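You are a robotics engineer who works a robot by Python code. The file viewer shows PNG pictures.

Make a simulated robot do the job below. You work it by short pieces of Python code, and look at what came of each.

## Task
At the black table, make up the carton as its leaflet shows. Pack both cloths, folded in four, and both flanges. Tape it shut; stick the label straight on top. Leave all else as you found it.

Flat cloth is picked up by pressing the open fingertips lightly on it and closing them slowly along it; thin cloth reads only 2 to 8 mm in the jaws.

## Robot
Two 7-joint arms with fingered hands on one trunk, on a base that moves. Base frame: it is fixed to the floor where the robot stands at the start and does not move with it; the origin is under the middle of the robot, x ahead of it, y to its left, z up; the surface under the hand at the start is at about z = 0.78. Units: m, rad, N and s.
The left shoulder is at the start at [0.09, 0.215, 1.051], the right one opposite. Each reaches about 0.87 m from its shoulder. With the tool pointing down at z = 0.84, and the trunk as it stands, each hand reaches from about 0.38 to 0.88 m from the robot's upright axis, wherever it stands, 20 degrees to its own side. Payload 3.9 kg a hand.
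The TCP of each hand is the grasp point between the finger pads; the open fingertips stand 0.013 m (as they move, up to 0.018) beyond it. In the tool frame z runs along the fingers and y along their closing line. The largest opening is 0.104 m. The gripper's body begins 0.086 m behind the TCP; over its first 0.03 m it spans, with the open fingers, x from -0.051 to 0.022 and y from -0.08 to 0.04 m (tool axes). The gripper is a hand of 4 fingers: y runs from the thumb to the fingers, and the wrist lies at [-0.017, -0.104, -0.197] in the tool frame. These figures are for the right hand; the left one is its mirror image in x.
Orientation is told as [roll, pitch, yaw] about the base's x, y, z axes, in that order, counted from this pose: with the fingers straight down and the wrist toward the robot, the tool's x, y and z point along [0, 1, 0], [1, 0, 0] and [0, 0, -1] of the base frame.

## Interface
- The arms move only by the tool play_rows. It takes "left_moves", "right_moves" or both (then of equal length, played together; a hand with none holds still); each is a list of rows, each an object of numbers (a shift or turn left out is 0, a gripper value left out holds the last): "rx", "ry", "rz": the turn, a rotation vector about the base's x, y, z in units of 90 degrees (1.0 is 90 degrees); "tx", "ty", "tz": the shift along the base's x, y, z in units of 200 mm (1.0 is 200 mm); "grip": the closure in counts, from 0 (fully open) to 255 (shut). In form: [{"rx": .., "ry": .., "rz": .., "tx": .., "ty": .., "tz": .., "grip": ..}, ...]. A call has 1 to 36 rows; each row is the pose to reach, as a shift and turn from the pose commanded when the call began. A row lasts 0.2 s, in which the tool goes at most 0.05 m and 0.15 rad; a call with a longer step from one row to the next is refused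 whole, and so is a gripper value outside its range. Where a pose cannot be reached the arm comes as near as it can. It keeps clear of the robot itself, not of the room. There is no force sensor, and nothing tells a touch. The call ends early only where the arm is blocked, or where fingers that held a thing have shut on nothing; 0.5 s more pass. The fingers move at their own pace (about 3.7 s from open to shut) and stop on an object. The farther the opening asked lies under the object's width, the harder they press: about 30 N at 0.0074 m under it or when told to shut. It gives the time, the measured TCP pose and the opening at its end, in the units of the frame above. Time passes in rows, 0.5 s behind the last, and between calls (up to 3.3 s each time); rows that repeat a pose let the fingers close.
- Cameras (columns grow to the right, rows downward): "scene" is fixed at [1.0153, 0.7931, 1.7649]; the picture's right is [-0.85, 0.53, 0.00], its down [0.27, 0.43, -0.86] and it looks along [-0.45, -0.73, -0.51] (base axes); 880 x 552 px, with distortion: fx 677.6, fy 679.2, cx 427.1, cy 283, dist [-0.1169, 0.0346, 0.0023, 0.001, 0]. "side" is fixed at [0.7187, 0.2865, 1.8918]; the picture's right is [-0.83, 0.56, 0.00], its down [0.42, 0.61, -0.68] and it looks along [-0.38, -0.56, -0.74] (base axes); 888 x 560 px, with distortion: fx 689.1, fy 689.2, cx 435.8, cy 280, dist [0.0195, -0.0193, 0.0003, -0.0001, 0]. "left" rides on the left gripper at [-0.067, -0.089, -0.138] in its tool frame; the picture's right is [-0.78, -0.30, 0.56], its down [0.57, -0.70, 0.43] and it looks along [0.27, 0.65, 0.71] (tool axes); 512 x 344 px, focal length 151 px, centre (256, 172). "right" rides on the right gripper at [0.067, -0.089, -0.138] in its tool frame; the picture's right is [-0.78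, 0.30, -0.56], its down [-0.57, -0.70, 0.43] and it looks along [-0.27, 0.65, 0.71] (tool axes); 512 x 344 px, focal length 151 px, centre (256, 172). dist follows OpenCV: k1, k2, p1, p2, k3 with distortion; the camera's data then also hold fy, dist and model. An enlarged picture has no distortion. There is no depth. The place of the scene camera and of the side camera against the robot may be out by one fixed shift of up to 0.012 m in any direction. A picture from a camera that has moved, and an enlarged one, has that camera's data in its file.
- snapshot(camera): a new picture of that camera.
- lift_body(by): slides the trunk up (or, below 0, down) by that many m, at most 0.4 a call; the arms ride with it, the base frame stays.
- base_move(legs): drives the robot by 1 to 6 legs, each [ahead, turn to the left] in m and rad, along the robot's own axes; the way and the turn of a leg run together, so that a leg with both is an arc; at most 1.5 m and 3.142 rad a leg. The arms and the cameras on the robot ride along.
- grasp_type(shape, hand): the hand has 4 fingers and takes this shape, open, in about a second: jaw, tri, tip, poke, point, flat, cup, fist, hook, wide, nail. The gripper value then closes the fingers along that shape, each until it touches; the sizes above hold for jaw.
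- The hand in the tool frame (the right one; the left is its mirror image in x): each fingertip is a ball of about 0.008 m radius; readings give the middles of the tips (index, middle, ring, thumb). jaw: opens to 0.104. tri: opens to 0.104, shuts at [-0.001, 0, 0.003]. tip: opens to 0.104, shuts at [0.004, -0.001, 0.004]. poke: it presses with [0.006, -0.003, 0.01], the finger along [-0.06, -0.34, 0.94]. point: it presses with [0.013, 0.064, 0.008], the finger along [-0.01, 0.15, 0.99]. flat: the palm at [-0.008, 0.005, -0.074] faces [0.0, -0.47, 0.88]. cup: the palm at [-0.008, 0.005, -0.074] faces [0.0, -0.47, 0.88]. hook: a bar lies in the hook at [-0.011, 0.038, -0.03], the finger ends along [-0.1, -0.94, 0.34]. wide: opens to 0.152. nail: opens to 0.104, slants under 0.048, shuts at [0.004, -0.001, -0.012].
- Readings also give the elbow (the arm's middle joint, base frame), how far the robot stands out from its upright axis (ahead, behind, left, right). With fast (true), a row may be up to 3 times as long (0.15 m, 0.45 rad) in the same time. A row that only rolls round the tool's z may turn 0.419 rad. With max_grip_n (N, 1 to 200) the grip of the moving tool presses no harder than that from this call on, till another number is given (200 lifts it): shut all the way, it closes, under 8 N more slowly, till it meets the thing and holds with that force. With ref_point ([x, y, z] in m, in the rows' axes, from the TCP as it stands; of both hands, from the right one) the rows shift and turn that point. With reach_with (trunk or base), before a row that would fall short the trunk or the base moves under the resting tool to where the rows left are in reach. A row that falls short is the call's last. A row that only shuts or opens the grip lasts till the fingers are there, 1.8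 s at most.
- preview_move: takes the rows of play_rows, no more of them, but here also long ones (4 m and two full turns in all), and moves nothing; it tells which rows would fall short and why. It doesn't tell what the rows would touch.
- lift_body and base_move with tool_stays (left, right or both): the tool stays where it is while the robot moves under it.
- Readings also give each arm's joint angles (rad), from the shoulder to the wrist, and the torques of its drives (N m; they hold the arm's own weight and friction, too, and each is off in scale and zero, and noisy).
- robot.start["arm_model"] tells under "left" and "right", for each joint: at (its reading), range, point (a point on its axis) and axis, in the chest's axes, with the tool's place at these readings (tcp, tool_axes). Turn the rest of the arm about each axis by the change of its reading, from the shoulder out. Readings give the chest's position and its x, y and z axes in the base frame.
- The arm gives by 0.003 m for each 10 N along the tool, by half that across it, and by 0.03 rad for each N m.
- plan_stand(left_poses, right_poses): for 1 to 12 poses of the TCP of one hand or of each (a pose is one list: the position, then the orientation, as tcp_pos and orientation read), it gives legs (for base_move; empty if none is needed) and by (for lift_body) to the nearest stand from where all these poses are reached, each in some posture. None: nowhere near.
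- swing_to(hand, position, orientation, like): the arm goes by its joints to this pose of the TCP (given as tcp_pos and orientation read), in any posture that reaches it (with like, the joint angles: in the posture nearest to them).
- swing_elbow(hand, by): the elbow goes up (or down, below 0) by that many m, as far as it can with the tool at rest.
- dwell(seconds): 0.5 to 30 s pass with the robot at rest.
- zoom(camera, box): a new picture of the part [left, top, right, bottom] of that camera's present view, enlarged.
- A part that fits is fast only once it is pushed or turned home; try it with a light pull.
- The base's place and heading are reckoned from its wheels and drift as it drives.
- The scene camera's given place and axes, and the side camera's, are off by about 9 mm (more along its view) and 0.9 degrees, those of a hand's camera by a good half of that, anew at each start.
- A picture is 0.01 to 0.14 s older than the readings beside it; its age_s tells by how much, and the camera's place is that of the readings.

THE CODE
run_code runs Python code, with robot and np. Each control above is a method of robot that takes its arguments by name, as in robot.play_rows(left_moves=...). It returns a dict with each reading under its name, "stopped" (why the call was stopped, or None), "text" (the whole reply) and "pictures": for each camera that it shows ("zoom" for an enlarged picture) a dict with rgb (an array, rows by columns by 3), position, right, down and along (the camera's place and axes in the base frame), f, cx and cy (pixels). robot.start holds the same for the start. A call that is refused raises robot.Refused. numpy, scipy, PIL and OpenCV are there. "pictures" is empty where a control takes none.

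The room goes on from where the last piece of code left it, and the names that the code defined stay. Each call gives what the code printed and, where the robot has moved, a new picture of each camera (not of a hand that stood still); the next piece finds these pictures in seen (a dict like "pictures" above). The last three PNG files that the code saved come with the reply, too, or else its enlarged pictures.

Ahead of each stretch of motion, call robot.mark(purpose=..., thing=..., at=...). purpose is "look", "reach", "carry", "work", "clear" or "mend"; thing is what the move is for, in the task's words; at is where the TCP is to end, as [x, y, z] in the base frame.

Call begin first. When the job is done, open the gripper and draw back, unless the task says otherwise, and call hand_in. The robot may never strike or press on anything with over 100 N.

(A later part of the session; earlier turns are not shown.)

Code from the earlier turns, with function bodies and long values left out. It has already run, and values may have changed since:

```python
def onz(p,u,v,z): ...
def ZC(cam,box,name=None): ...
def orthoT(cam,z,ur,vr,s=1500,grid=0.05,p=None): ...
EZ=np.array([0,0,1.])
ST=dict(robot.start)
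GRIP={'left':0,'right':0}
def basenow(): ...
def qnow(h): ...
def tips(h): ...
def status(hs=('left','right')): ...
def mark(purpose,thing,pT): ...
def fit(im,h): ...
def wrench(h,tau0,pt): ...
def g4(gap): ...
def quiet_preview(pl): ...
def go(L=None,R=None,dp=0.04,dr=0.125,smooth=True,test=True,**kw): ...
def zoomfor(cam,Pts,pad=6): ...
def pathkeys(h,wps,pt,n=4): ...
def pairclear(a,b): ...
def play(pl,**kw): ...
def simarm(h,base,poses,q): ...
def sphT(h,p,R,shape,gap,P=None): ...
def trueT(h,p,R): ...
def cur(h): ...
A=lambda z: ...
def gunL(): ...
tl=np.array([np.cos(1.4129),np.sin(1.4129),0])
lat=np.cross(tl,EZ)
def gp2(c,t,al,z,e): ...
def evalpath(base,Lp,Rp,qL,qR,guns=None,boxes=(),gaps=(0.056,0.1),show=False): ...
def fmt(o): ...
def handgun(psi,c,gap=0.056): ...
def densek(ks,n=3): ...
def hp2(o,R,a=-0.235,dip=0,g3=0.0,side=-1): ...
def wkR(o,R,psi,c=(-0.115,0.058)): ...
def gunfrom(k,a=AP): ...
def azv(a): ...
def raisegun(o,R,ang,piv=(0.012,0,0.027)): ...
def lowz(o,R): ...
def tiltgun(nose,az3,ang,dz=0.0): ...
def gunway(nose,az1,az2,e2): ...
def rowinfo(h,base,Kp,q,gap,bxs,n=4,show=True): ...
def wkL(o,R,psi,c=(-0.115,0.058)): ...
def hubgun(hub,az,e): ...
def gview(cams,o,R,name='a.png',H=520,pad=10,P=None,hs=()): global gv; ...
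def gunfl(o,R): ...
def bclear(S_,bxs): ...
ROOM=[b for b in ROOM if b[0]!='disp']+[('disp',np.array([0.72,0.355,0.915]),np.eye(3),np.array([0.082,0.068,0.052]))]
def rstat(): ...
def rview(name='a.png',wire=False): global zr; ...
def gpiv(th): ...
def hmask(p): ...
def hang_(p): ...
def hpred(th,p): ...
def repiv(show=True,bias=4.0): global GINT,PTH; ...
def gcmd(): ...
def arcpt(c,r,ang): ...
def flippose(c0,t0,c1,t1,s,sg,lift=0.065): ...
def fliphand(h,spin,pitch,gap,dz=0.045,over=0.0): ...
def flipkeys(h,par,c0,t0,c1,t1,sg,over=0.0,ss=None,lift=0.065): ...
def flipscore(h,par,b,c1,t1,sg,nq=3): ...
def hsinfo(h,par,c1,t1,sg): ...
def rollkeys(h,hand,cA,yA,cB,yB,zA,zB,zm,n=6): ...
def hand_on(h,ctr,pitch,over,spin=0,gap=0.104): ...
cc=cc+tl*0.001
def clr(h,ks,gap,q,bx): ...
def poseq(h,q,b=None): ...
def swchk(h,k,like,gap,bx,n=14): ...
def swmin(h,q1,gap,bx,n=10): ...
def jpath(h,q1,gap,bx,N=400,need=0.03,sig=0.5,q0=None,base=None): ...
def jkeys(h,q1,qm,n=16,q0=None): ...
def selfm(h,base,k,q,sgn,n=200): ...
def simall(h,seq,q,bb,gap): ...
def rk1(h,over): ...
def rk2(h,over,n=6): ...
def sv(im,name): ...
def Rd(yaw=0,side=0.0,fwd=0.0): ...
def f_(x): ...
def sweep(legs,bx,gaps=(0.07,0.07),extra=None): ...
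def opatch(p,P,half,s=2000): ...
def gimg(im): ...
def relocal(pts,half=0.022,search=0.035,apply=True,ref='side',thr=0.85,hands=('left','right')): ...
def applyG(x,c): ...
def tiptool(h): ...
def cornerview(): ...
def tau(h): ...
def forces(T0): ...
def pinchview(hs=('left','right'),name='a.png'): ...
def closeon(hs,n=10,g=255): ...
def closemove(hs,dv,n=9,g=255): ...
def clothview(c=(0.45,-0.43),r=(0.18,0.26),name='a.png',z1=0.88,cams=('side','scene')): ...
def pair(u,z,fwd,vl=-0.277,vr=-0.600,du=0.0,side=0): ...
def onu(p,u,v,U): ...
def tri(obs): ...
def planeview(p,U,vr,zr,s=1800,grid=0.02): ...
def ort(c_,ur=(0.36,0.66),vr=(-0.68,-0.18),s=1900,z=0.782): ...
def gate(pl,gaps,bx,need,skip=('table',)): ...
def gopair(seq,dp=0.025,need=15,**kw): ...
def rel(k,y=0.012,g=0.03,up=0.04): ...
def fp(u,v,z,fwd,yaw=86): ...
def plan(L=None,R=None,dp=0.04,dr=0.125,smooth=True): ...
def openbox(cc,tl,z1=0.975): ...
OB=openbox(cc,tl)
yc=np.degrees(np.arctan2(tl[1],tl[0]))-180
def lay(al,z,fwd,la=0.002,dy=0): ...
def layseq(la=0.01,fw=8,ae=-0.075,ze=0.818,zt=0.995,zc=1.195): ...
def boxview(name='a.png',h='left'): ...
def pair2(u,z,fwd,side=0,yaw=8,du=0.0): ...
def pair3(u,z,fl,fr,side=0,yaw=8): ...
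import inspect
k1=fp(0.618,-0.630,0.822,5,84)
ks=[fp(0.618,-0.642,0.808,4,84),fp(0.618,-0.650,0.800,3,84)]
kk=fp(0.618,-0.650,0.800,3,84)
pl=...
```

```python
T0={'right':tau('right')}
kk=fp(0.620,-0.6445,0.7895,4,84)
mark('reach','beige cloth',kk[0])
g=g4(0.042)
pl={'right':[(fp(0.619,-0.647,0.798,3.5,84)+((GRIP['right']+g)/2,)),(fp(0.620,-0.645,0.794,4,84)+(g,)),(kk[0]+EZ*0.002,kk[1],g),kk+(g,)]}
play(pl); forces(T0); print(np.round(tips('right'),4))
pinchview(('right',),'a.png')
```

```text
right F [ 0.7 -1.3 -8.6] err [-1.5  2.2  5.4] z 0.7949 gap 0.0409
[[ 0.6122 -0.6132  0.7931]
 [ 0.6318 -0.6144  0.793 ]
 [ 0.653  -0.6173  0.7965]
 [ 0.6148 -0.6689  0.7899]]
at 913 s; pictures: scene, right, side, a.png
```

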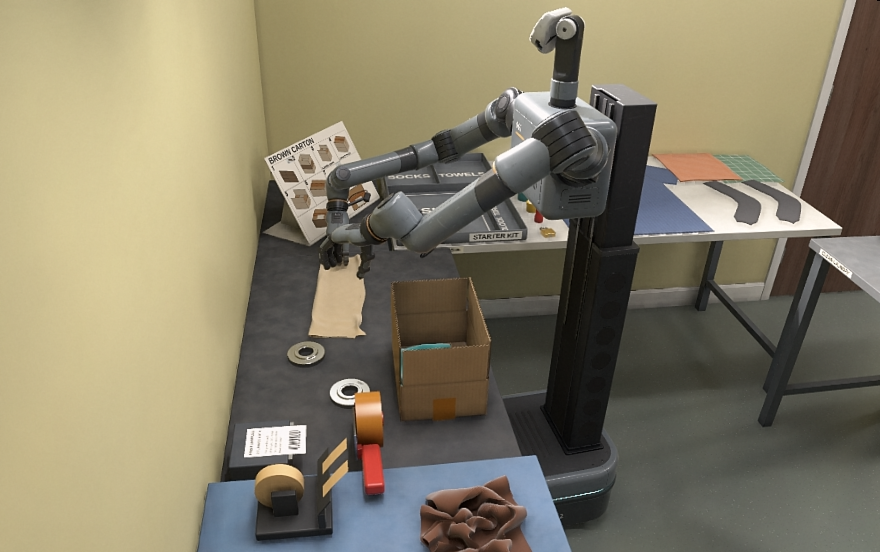

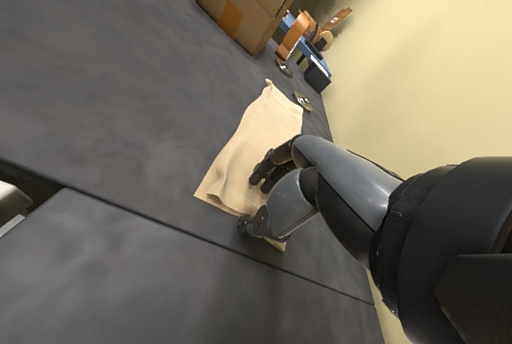

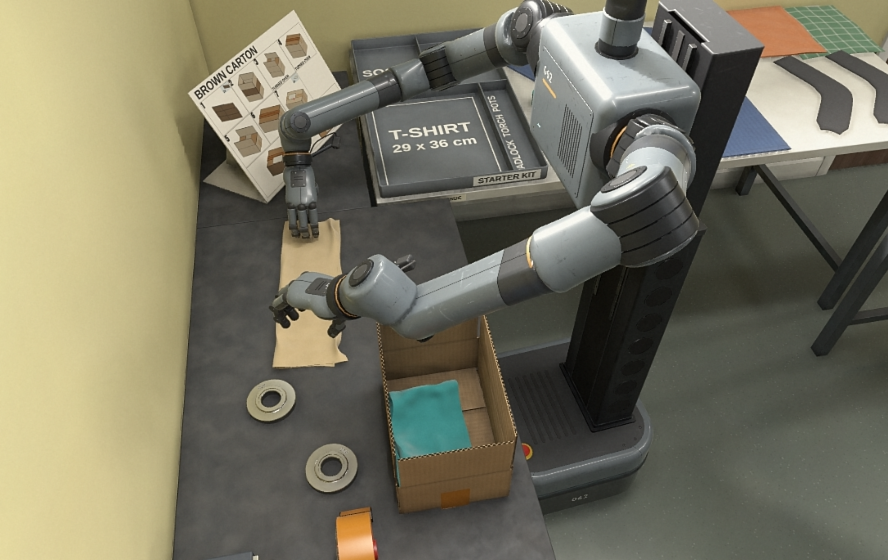

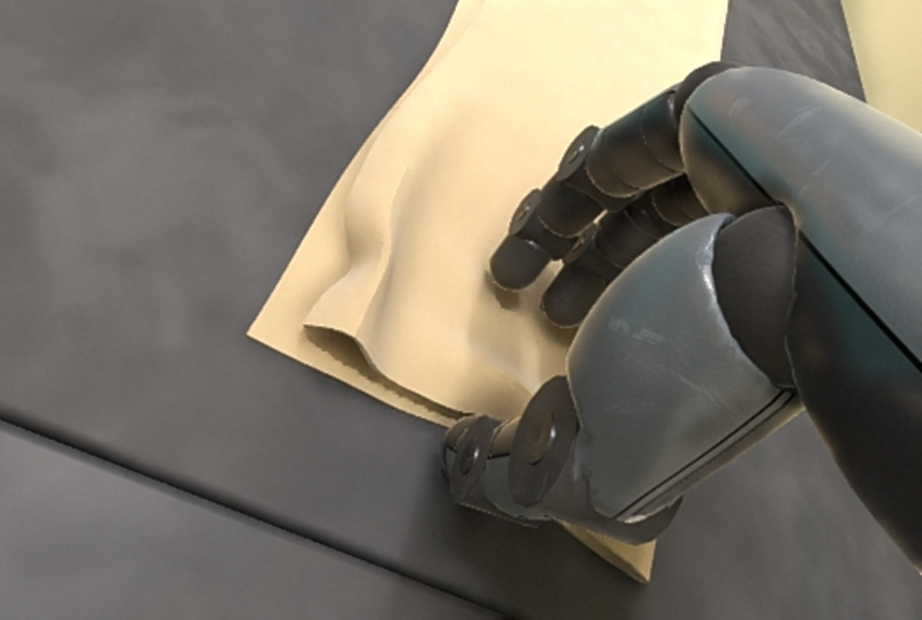

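```python
p0=cur('right')[0]; yv=azv(84); g0=GRIP['right']; g1=g4(0.016)
mark('work','beige cloth',p0+yv*0.016)
pl={'right':[(p0+yv*0.010*w+EZ*0.0005*w,Rd(84,0,4-2*min(1,2*w)),g0+(g1-g0)*w) for w in np.linspace(1/7,1,7)]}
play(pl); forces(T0); print(np.round(tips('right'),4))
pinchview(('right',),'a.png')
```

```text
right F [ 0.9  0.7 -4.2] err [-1.7 -0.6  2.7] z 0.7927 gap 0.0136
[[ 0.6128 -0.6218  0.79  ]
 [ 0.6315 -0.6235  0.7896]
 [ 0.6498 -0.629   0.7922]
 [ 0.6179 -0.6437  0.7917]]
at 915 s; pictures: scene, right, side, a.png
```

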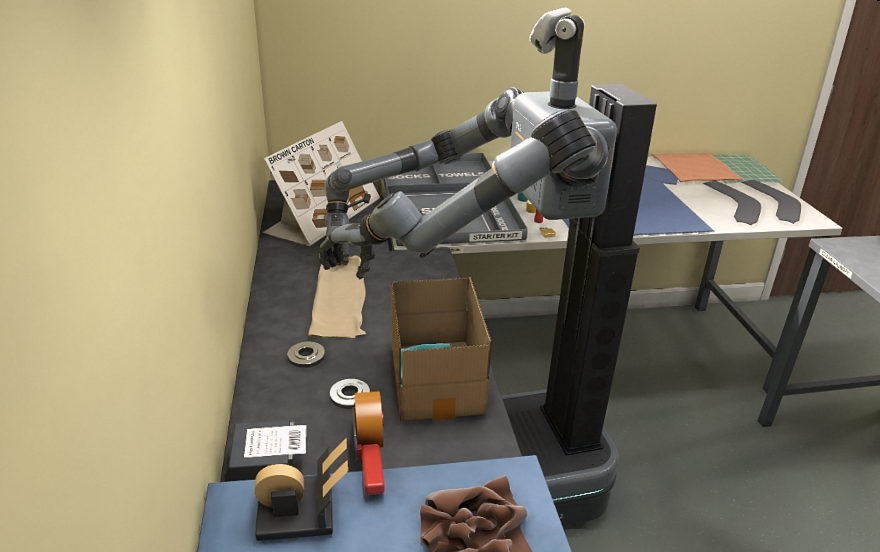

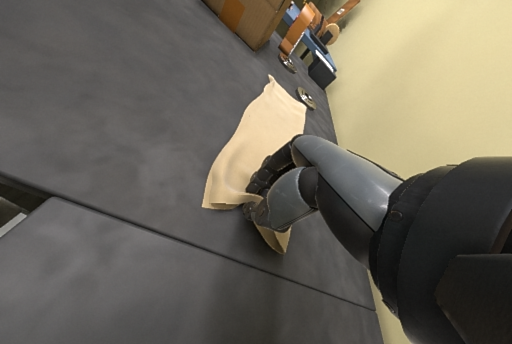

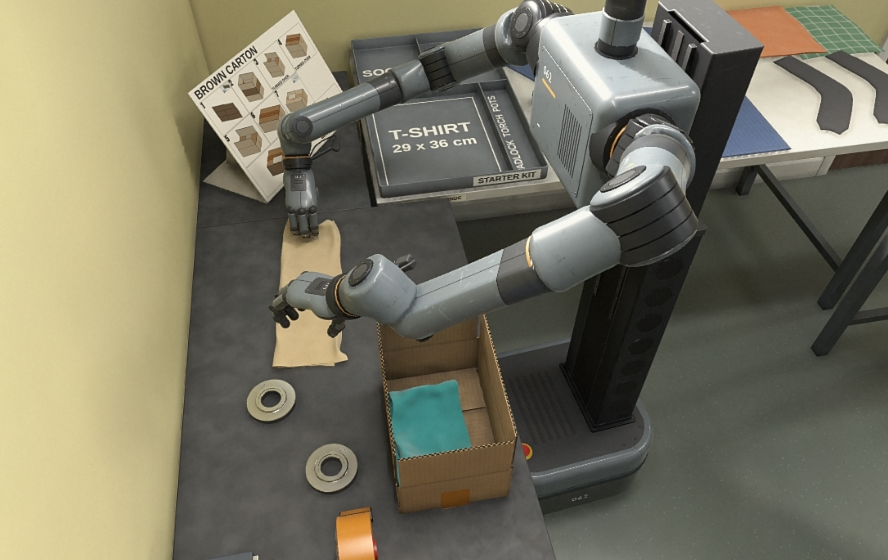

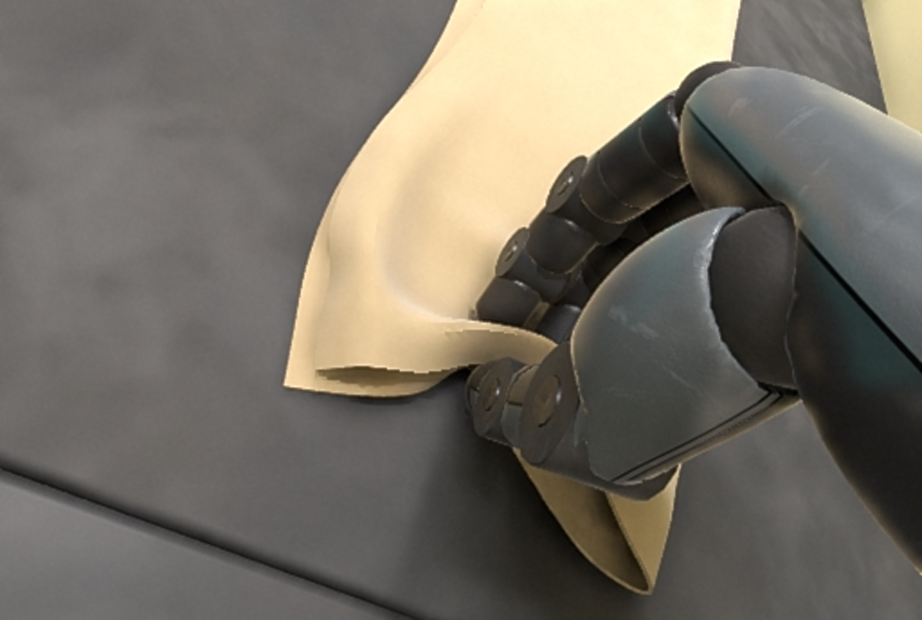

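```python
p0=cur('right')[0]; g0=GRIP['right']
pl={'right':[(p0+yv*0.003*w,Rd(84,0,2+1.5*w),g0+(255-g0)*w) for w in (0.3,0.6,1,1,1)]}
play(pl); forces(T0)
k1=fp(0.622,-0.615,0.826,5,84)
mark('work','beige cloth',k1[0])
go(R=[k1],dp=0.015)
status(('right',))
pinchview(('right',),'a.png')
clothview(c=(0.63,-0.58),r=(0.11,0.13),name='b.png')
```

```text
right F [ 0.6  1.  -4.9] err [-1.5 -0.4  3.2] z 0.7931 gap 0.0063
t 917.8 base [ 0.031 -0.398  0.084  1.24 ]
right tcp [ 0.6204 -0.615   0.8272] err [-1.6 -0.1  1.2] mm [-0.2 -0.3 -0.1] gap 0.0028 q [ 0.48  0.87 -0.5   1.4   1.66 -1.21 -1.21] tau [14.9, 8.01, 9.01, 4.04, 0.16, 0.15, 0.0]
at 918 s; pictures: scene, right, side, a.png, b.png
```

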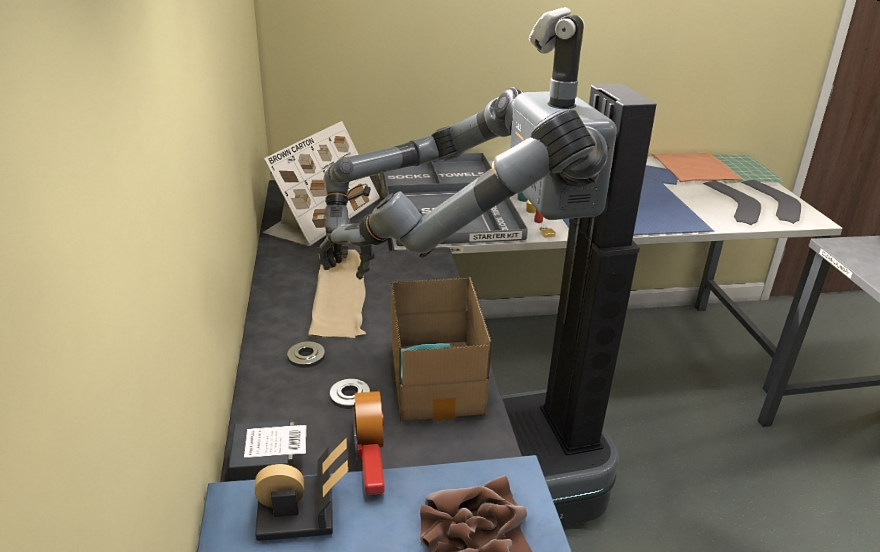

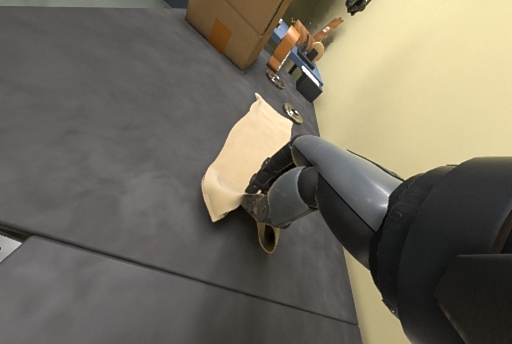

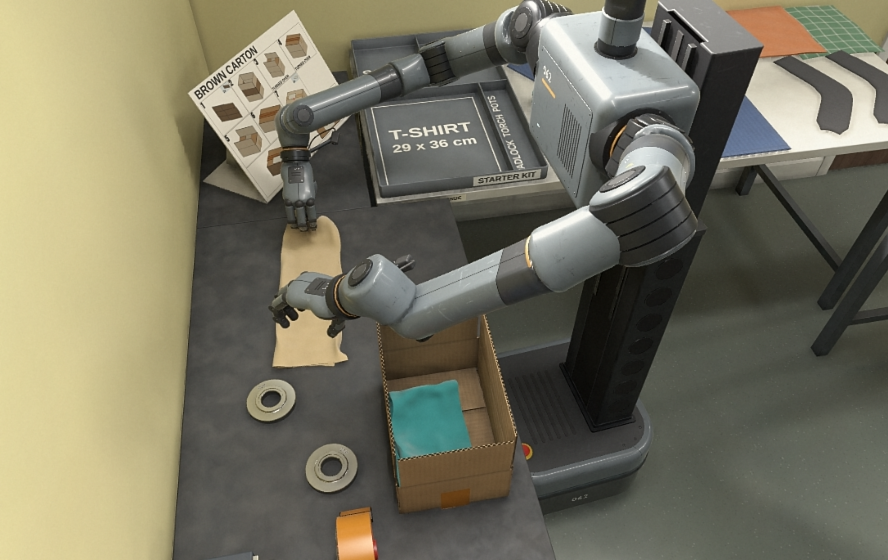

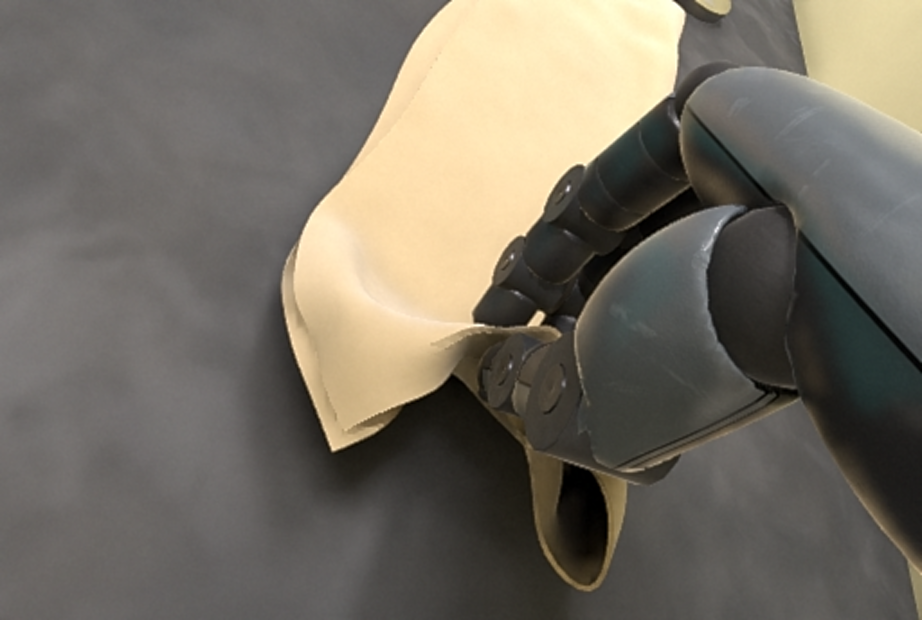

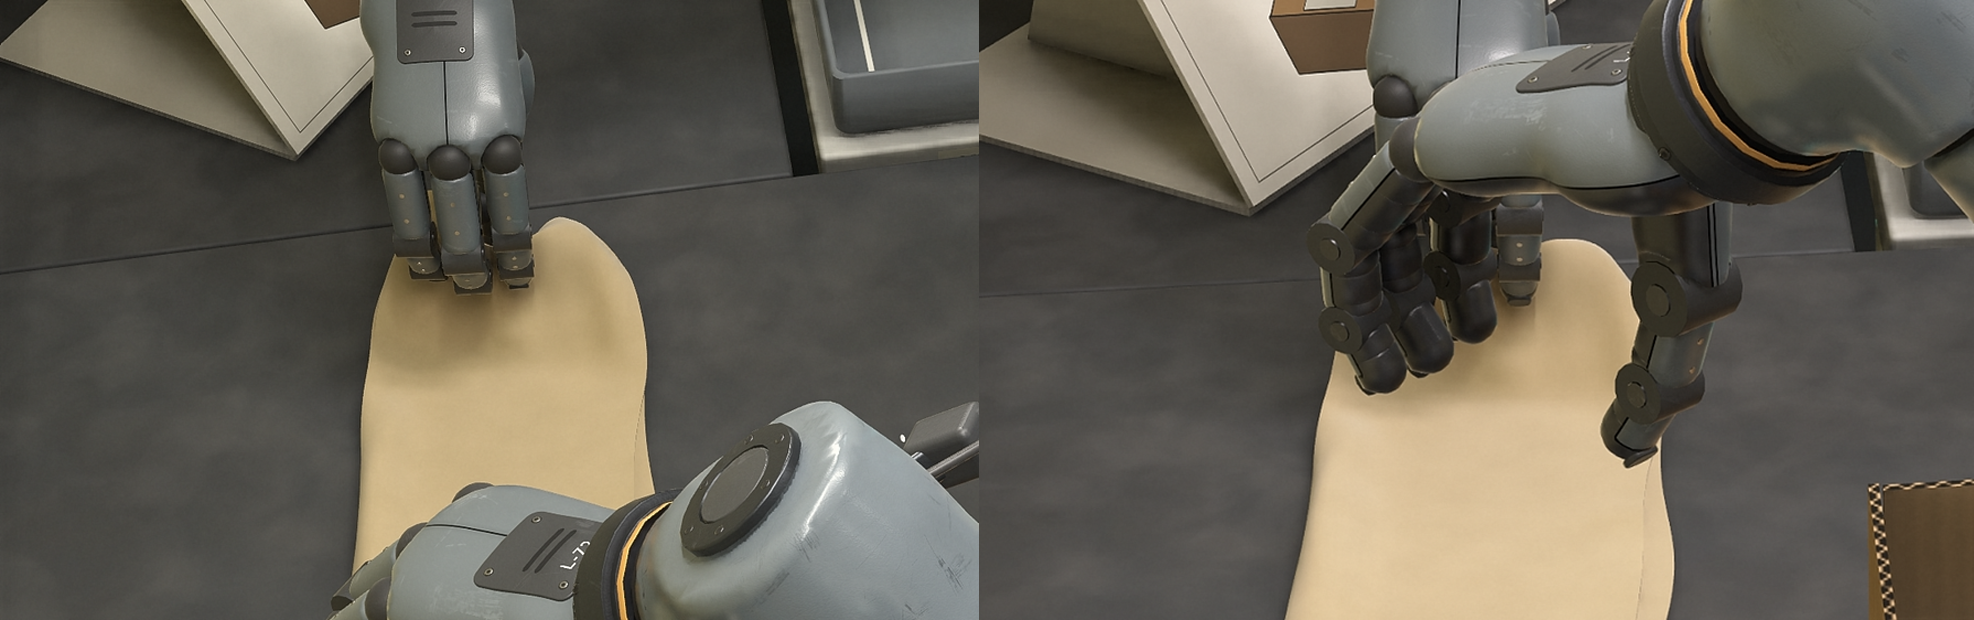

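```python
w=[fp(0.626,-0.570,0.878,2,84),fp(0.633,-0.50,0.916,-3,84.5),fp(0.641,-0.42,0.918,-8,85),fp(0.649,-0.350,0.885,-14,85),fp(0.653,-0.312,0.840,-16,85)]
pl=plan(R=pathkeys('right',w,np.zeros(3)),dp=0.028)
if gate(pl,0.004,list(ROOM)+list(OB),8):
    mark('work','beige cloth',w[-1][0]); play(pl)
    status(('right',))
    pinchview(('right',),'a.png')
    clothview(c=(0.645,-0.37),r=(0.11,0.15),name='b.png')
```

```text
right n 15 ik 0.000 m 0.63 (133, 'leaf', 'arm', 0) [ 1.1  0.2 -1.1  0.9  1.3 -1.2 -0.6]
t 921.3 base [ 0.031 -0.398  0.084  1.24 ]
right tcp [ 0.6505 -0.3121  0.8418] err [-2.6 -0.1  1.7] mm [ 0.1 -0.  -0.2] gap 0.0021 q [ 1.05  0.21 -0.97  0.96  1.18 -1.19 -0.61] tau [19.39, 1.94, 6.87, 4.44, -0.59, 0.43, 0.08]
at 922 s; pictures: scene, right, side, a.png, b.png
```

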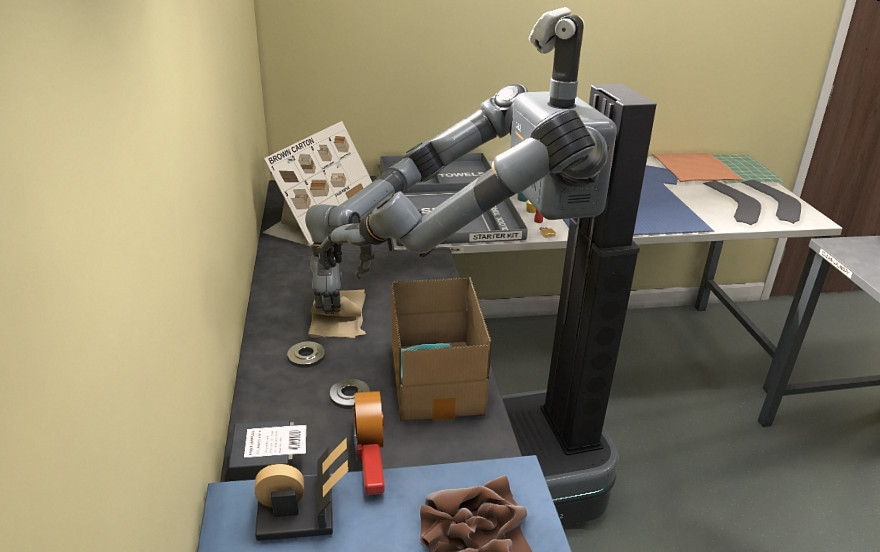

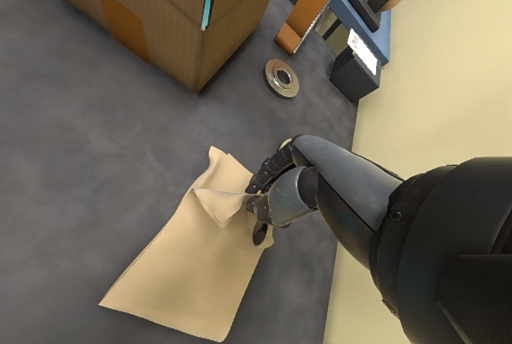

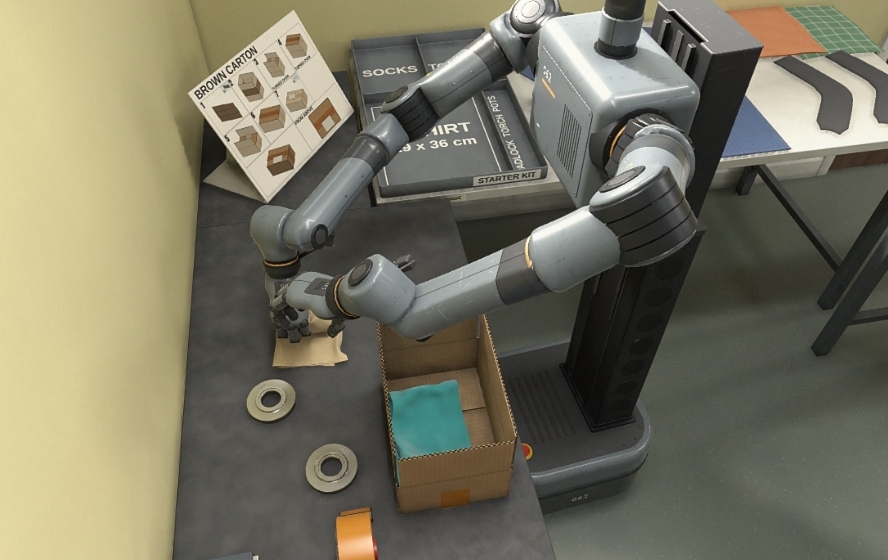

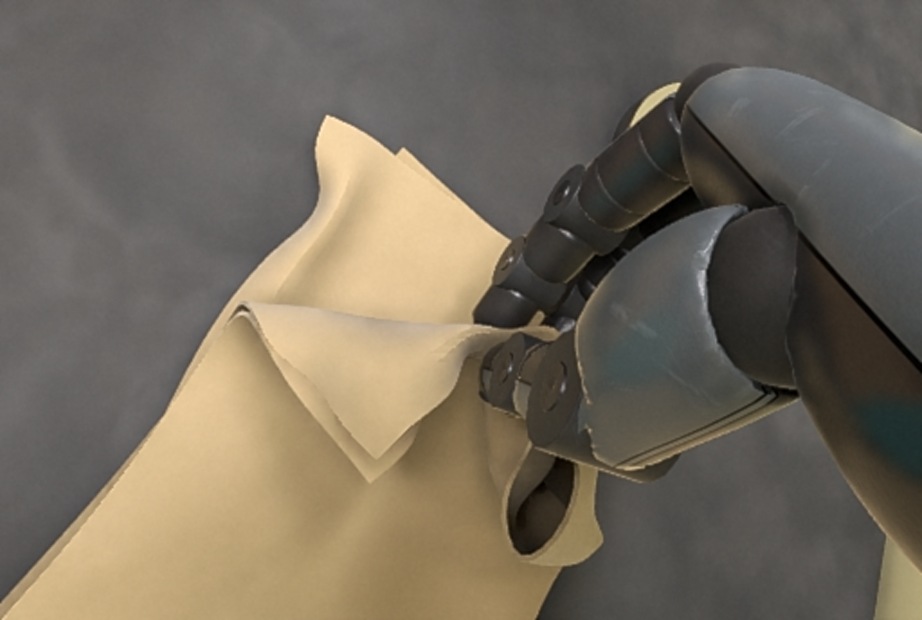

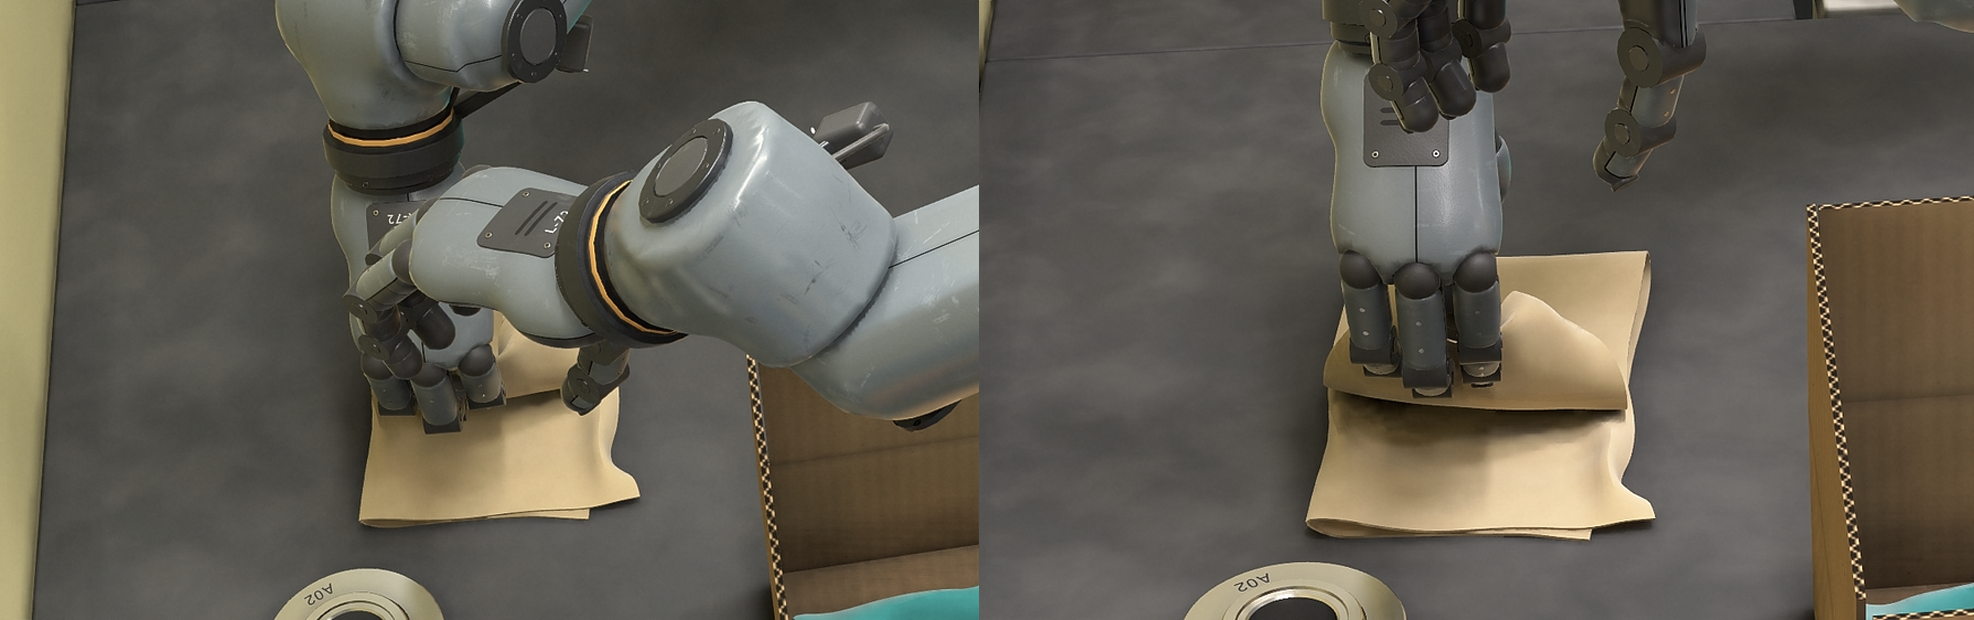

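```python
sv(np.hstack([fit(ort('right',(0.55,0.75),(-0.52,-0.22),2600),560),fit(ort('scene',(0.55,0.75),(-0.52,-0.22),2600),560)]),'b.png')
print(np.round(tips('right'),4))
z1=ZC('right',[162,120,322,260]); s_=A(z1).shape[1]/922.
zs=zoomfor('scene',np.array([[0.645+a*0.11,-0.37+b*0.15,z] for a in(-1,1) for b in(-1,1) for z in (0.78,0.88)]),pad=2); s2=A(zs).shape[0]/620.
print(tri([(z1,377*s_,456*s_),(zs,(1513-979)*s2,292*s2)]), tri([(z1,243*s_,302*s_),(zs,(1627-979)*s2,408*s2)]))
```

```text
[[ 0.6431 -0.3029  0.8354]
 [ 0.6624 -0.3064  0.8352]
 [ 0.6803 -0.311   0.8392]
 [ 0.6506 -0.316   0.8415]]
[ 0.6283 -0.349   0.8421] [ 0.5841 -0.3241  0.7958]
at 922 s; pictures: b.png
```

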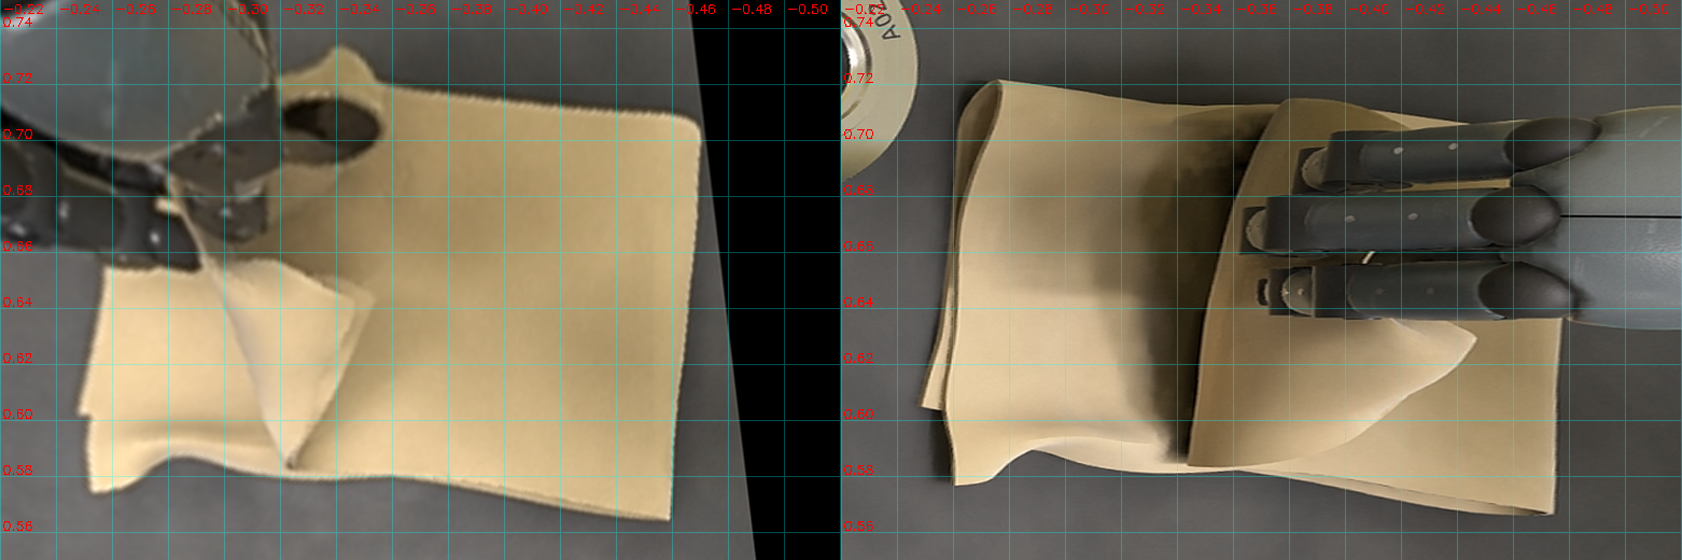

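```python
g3=g4(0.03)
ks=[fp(0.6535,-0.303,0.830,-14,85)+(255,),fp(0.654,-0.299,0.822,-10,85)+(255,)]
for w_ in np.linspace(1/7,1,7):
    ks.append(fp(0.654+0.003*w_,-0.299+0.045*w_,0.822-0.011*min(1,1.6*w_),-10+27*w_,85)+(255+(g3-255)*min(1,1.25*w_),))
pl={'right':ks}
mark('work','beige cloth',ks[-1][0])
print(quiet_preview(pl)[:30]); play(pl)
status(('right',)); print(np.round(tips('right'),4))
pinchview(('right',),'a.png')
clothview(c=(0.645,-0.33),r=(0.11,0.13),name='b.png')
```

```text
every row is in reach
right fi
t 924.6 base [ 0.031 -0.398  0.084  1.24 ]
right tcp [ 0.6548 -0.2542  0.8128] err [-2.3 -0.1  1.8] mm [ 0.1 -0.1 -0.2] gap 0.0308 q [ 0.87  0.15 -0.69  0.85  1.49 -0.89 -1.13] tau [19.08, 0.6, 5.53, 6.39, 0.22, 0.47, 0.02]
[[ 0.6486 -0.2303  0.8154]
 [ 0.6678 -0.2317  0.8156]
 [ 0.6879 -0.2348  0.8187]
 [ 0.6528 -0.2755  0.8032]]
at 925 s; pictures: scene, right, side, a.png, b.png
```

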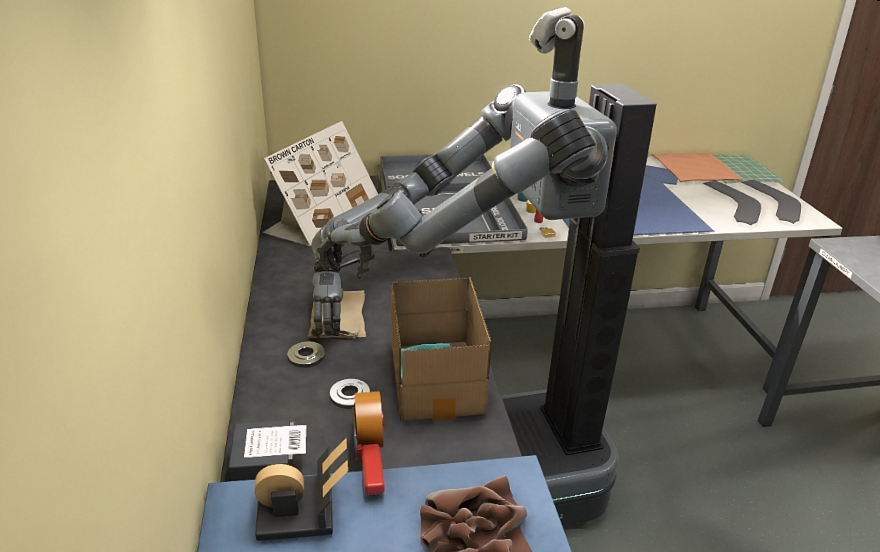

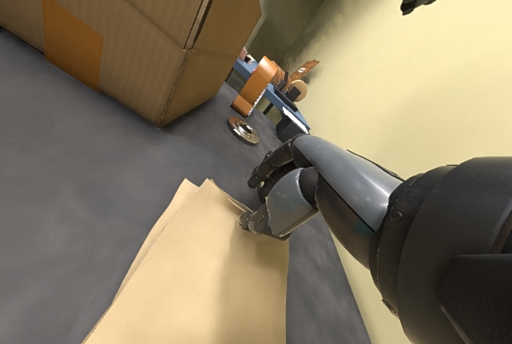

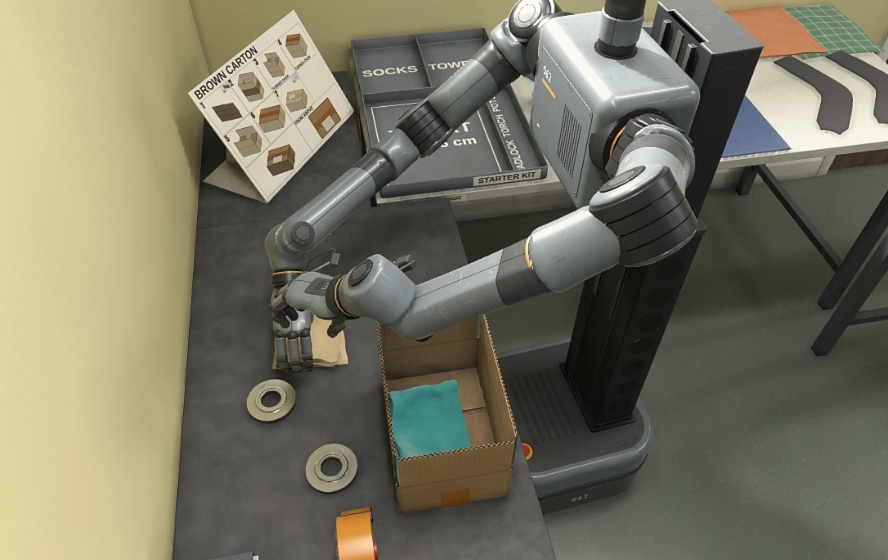

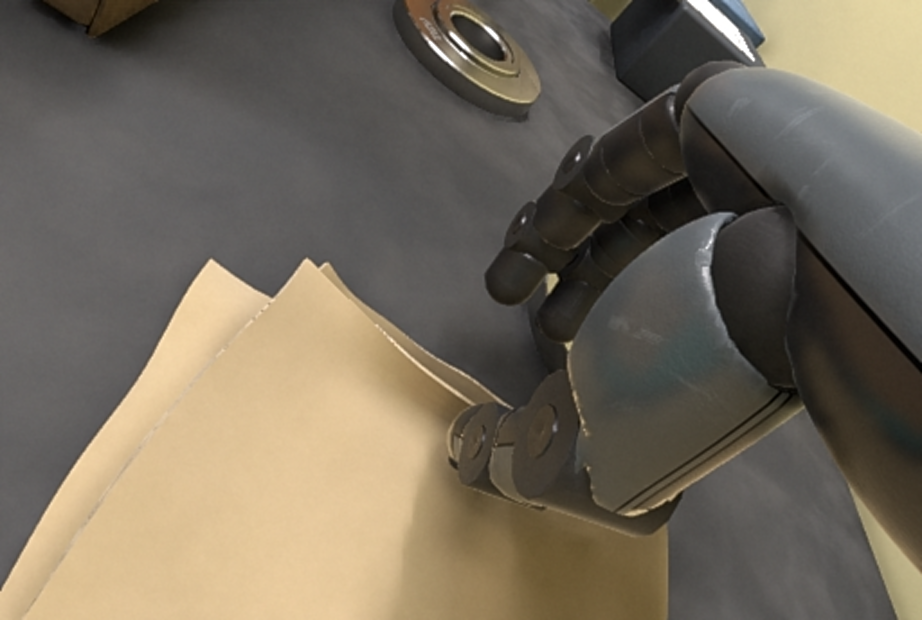

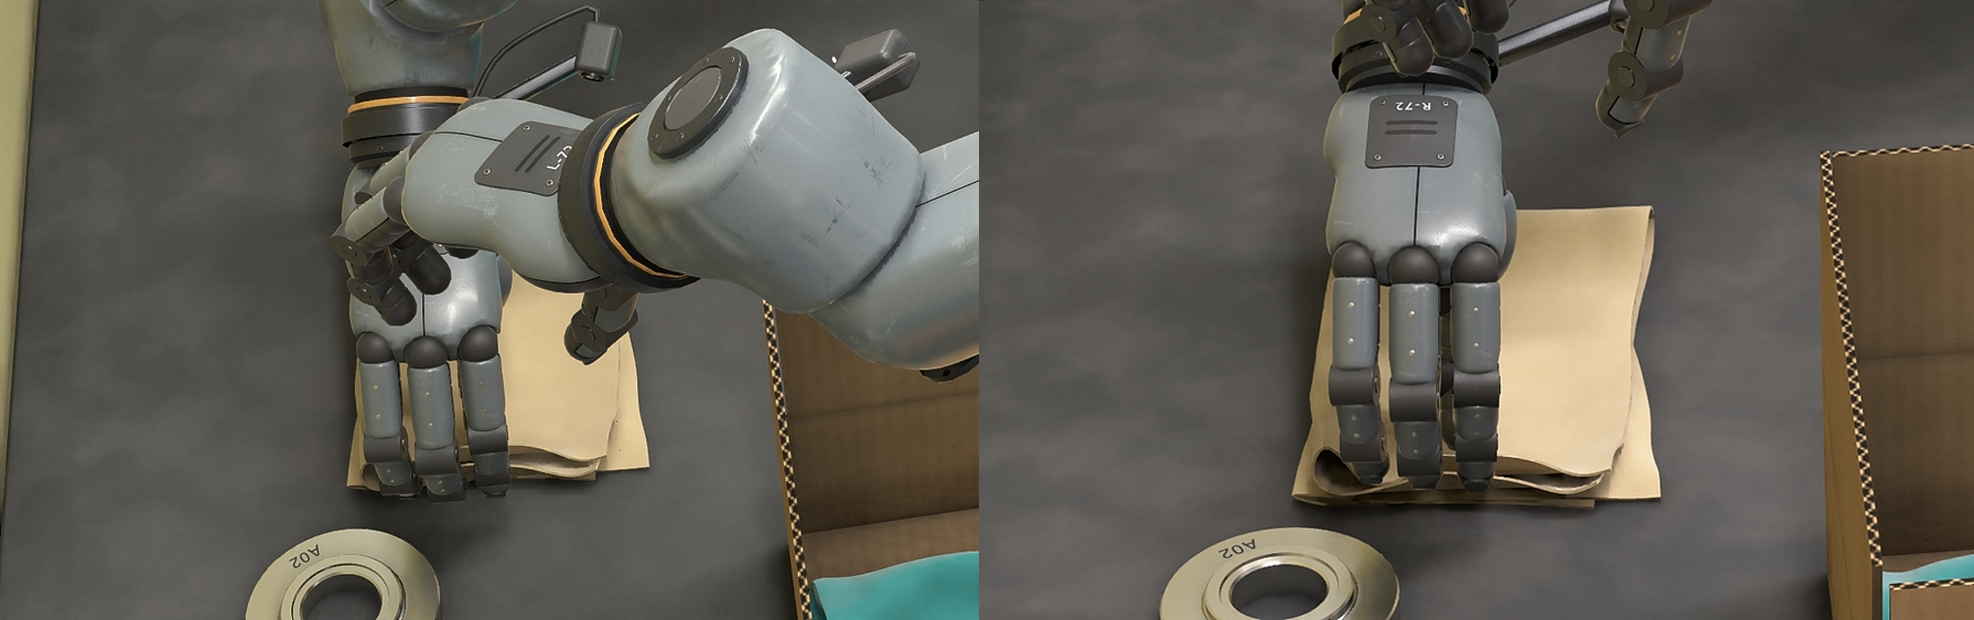

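```python
pL,RL=cur('left'); print(pL, RL.T)
print(cc,tl,lat,yc)
print([(b[0]) for b in ROOM],[(b[0]) for b in OB])
```

```text
[ 0.6173 -0.1569  1.0381] [[ 0.6402  0.7682  0.0003]
 [ 0.7518 -0.6266  0.2053]
 [ 0.1579 -0.1312 -0.9787]]
[ 0.4248 -0.0544  0.    ] [0.0407 0.9992 0.    ] [ 0.9992 -0.0407  0.    ] -92.33195743558014
['table', 'wall', 'blue', 'white', 'leaf', 'lab', 'brown', 'label', 'disp'] ['wallL', 'wallR', 'wallF', 'wallN']
at 925 s; pictures: none, as the robot has not moved
```

```python
gL=g4(0.05)
wR=[fp(0.653,-0.262,0.850,15,85),fp(0.62,-0.40,0.915,8,80),fp(0.56,-0.56,0.95,5,65),fp(0.50,-0.655,0.96,5,50),fp(0.49,-0.665,0.96,5,48)]
wL=[(pL,RL,gL),(np.array([0.62,-0.175,1.03]),Rd(-46,0,11),gL),(np.array([0.63,-0.27,0.99]),Rd(-66,0,8),gL),(np.array([0.638,-0.39,0.91]),Rd(-86,0,2),gL),(np.array([0.638,-0.446,0.835]),Rd(-94,0,-3),gL)]
pl=plan(pathkeys('left',wL,np.zeros(3)),pathkeys('right',wR,np.zeros(3)),dp=0.04)
ok=gate(pl,{'left':0.05,'right':0.03},list(ROOM)+list(OB),10)
def bothclear(pl,gaps):
    S={h:[sphT(h,*k[:2],'jaw',gaps[h],r[3]) for k,r in zip(pl[h],simarm(h,basenow(),[k[:2] for k in pl[h]],qnow(h)))] for h in pl}
    return min((round(pairclear(a,b)[0]*1000),)+pairclear(a,b)[1:]+(i,) for i,(a,b) in enumerate(zip(S['left'],S['right'])))
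print(bothclear(pl,{'left':0.05,'right':0.03}))
rs=simarm('left',basenow(),[k[:2] for k in pl['left']],qnow('left'))
for r in rs[::3]: print(np.round(r[0],2),np.round(r[3][3],3))
```

```text
left n 17 ik 0.000 m 0.08 (85, 'wallF', 'th', 0) [ 1.4  0.1 -2.1  0.5 -0.3  0.9  1.5]
right n 17 ik 0.000 m 0.18 (120, 'white', 'th', 15) [-0.4  1.3  0.2  2.3  1.4 -0.9 -0.3]
(109, 'f0', 'palm', 1)
[ 2.01  1.36 -2.48  1.89  0.37  0.18  1.4 ] [0.235 0.053 1.384]
[ 1.95  1.34 -2.42  1.82  0.2   0.26  1.51] [0.244 0.053 1.375]
[ 1.84  1.27 -2.29  1.72  0.05  0.37  1.59] [0.266 0.045 1.359]
[ 1.7   1.05 -2.14  1.54 -0.06  0.49  1.61] [0.316 0.011 1.328]
[ 1.59  0.68 -2.06  1.21 -0.16  0.64  1.6 ] [ 0.373 -0.068  1.276]
[ 1.42  0.23 -2.05  0.64 -0.25  0.86  1.54] [ 0.385 -0.177  1.189]
at 925 s; pictures: scene, side
```

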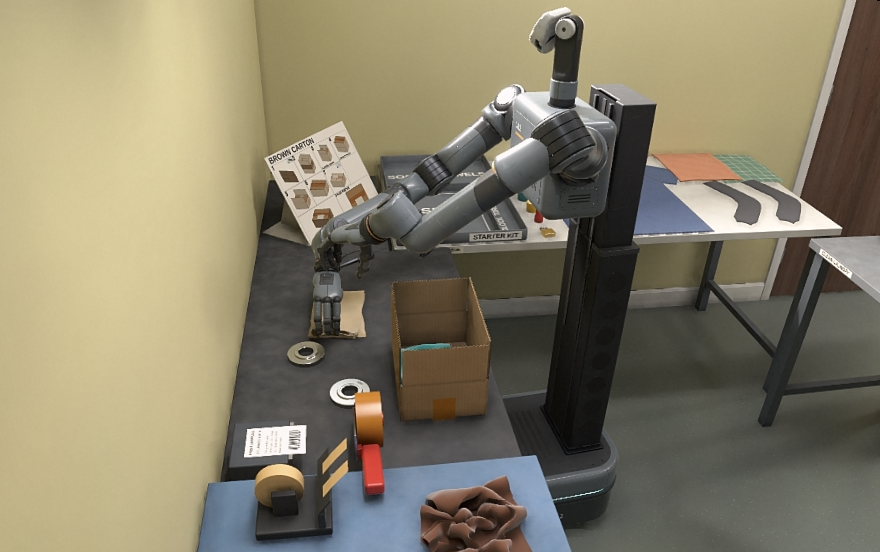

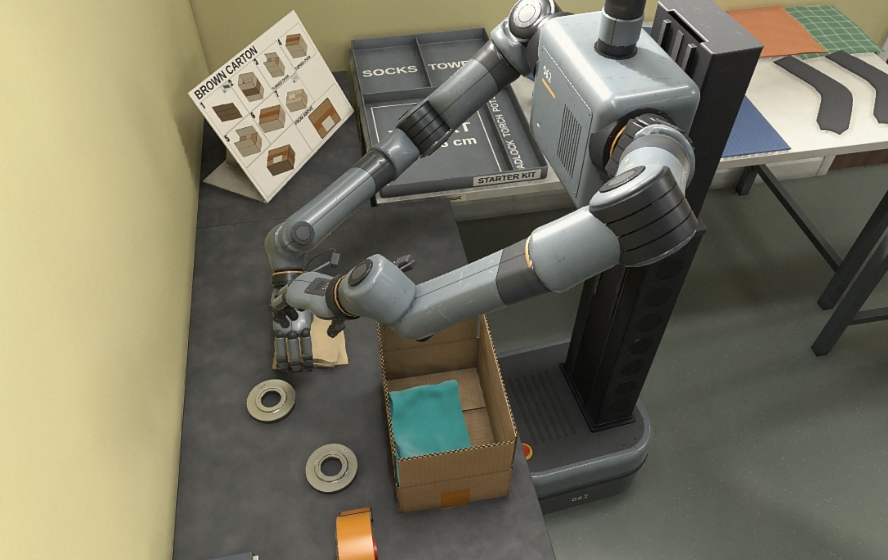

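```python
for sd,yw in [(0,-94),(-5,-94),(-5,-88),(-8,-90)]:
    ks=[k[:2] for k in pl['left']]+[(np.array([0.637,-0.452,0.7925]),Rd(yw,sd,-3))]*2
    r=simarm('left',basenow(),ks,qnow('left'))[-1]; print(sd,yw,np.round(r[0],2),round(r[1],4))
wL[-1]=(np.array([0.637,-0.448,0.822]),Rd(-91,-5,-3),gL); wL[-2]=(np.array([0.637,-0.39,0.90]),Rd(-84,-3,2),gL)
pl=plan(pathkeys('left',wL,np.zeros(3)),pathkeys('right',wR,np.zeros(3)),dp=0.04)
if gate(pl,{'left':0.05,'right':0.03},list(ROOM)+list(OB),10):
    mark('reach','beige cloth',wL[-1][0]); play(pl); status()
    sv(np.hstack([fit(ort('left',(0.55,0.75),(-0.52,-0.22),2600),560),fit(ort('right',(0.55,0.75),(-0.52,-0.22),2600),560)]),'b.png')
    print(np.round(tips('left'),4))
```

```text
0 -94 [ 1.27 -0.06 -2.52  0.21  0.23  0.98  1.39] 0.0046
-5 -94 [ 1.26  0.08 -1.99  0.41 -0.35  0.83  1.44] 0.0001
-5 -88 [ 1.29  0.15 -1.98  0.55 -0.39  0.71  1.56] 0.0
-8 -90 [ 1.3   0.18 -1.97  0.63 -0.41  0.65  1.52] 0.0
left n 17 ik 0.000 m 0.08 (81, 'wallR', 'arm', 16) [ 1.4  0.2 -2.   0.7 -0.3  0.7  1.5]
right n 17 ik 0.000 m 0.18 (120, 'white', 'th', 15) [-0.4  1.3  0.2  2.3  1.4 -0.9 -0.3]
t 929.2 base [ 0.031 -0.398  0.084  1.239]
left tcp [ 0.635  -0.4483  0.8244] err [-2.  -0.1  2.3] mm [-0.3 -0.2  0.1] gap 0.049 q [ 1.5   0.21 -2.28  0.81  0.07  0.62  1.38] tau [18.39, 3.61, 3.6, -2.19, 0.68, 0.52, -0.22]
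right tcp [ 0.4886 -0.6652  0.961 ] err [-1.3 -0.3  1.1] mm [ 0.  -0.2  0. ] gap 0.0308 q [-0.44  1.27  0.21  2.33  1.42 -0.87 -0.28] tau [5.79, 8.15, 9.21, 2.71, -0.58, 0.75, 0.05]
[[ 0.6251 -0.4807  0.8176]
 [ 0.6461 -0.4806  0.8202]
 [ 0.6665 -0.4817  0.8249]
 [ 0.6353 -0.4138  0.8227]]
at 929 s; pictures: scene, right, left, side, b.png
```

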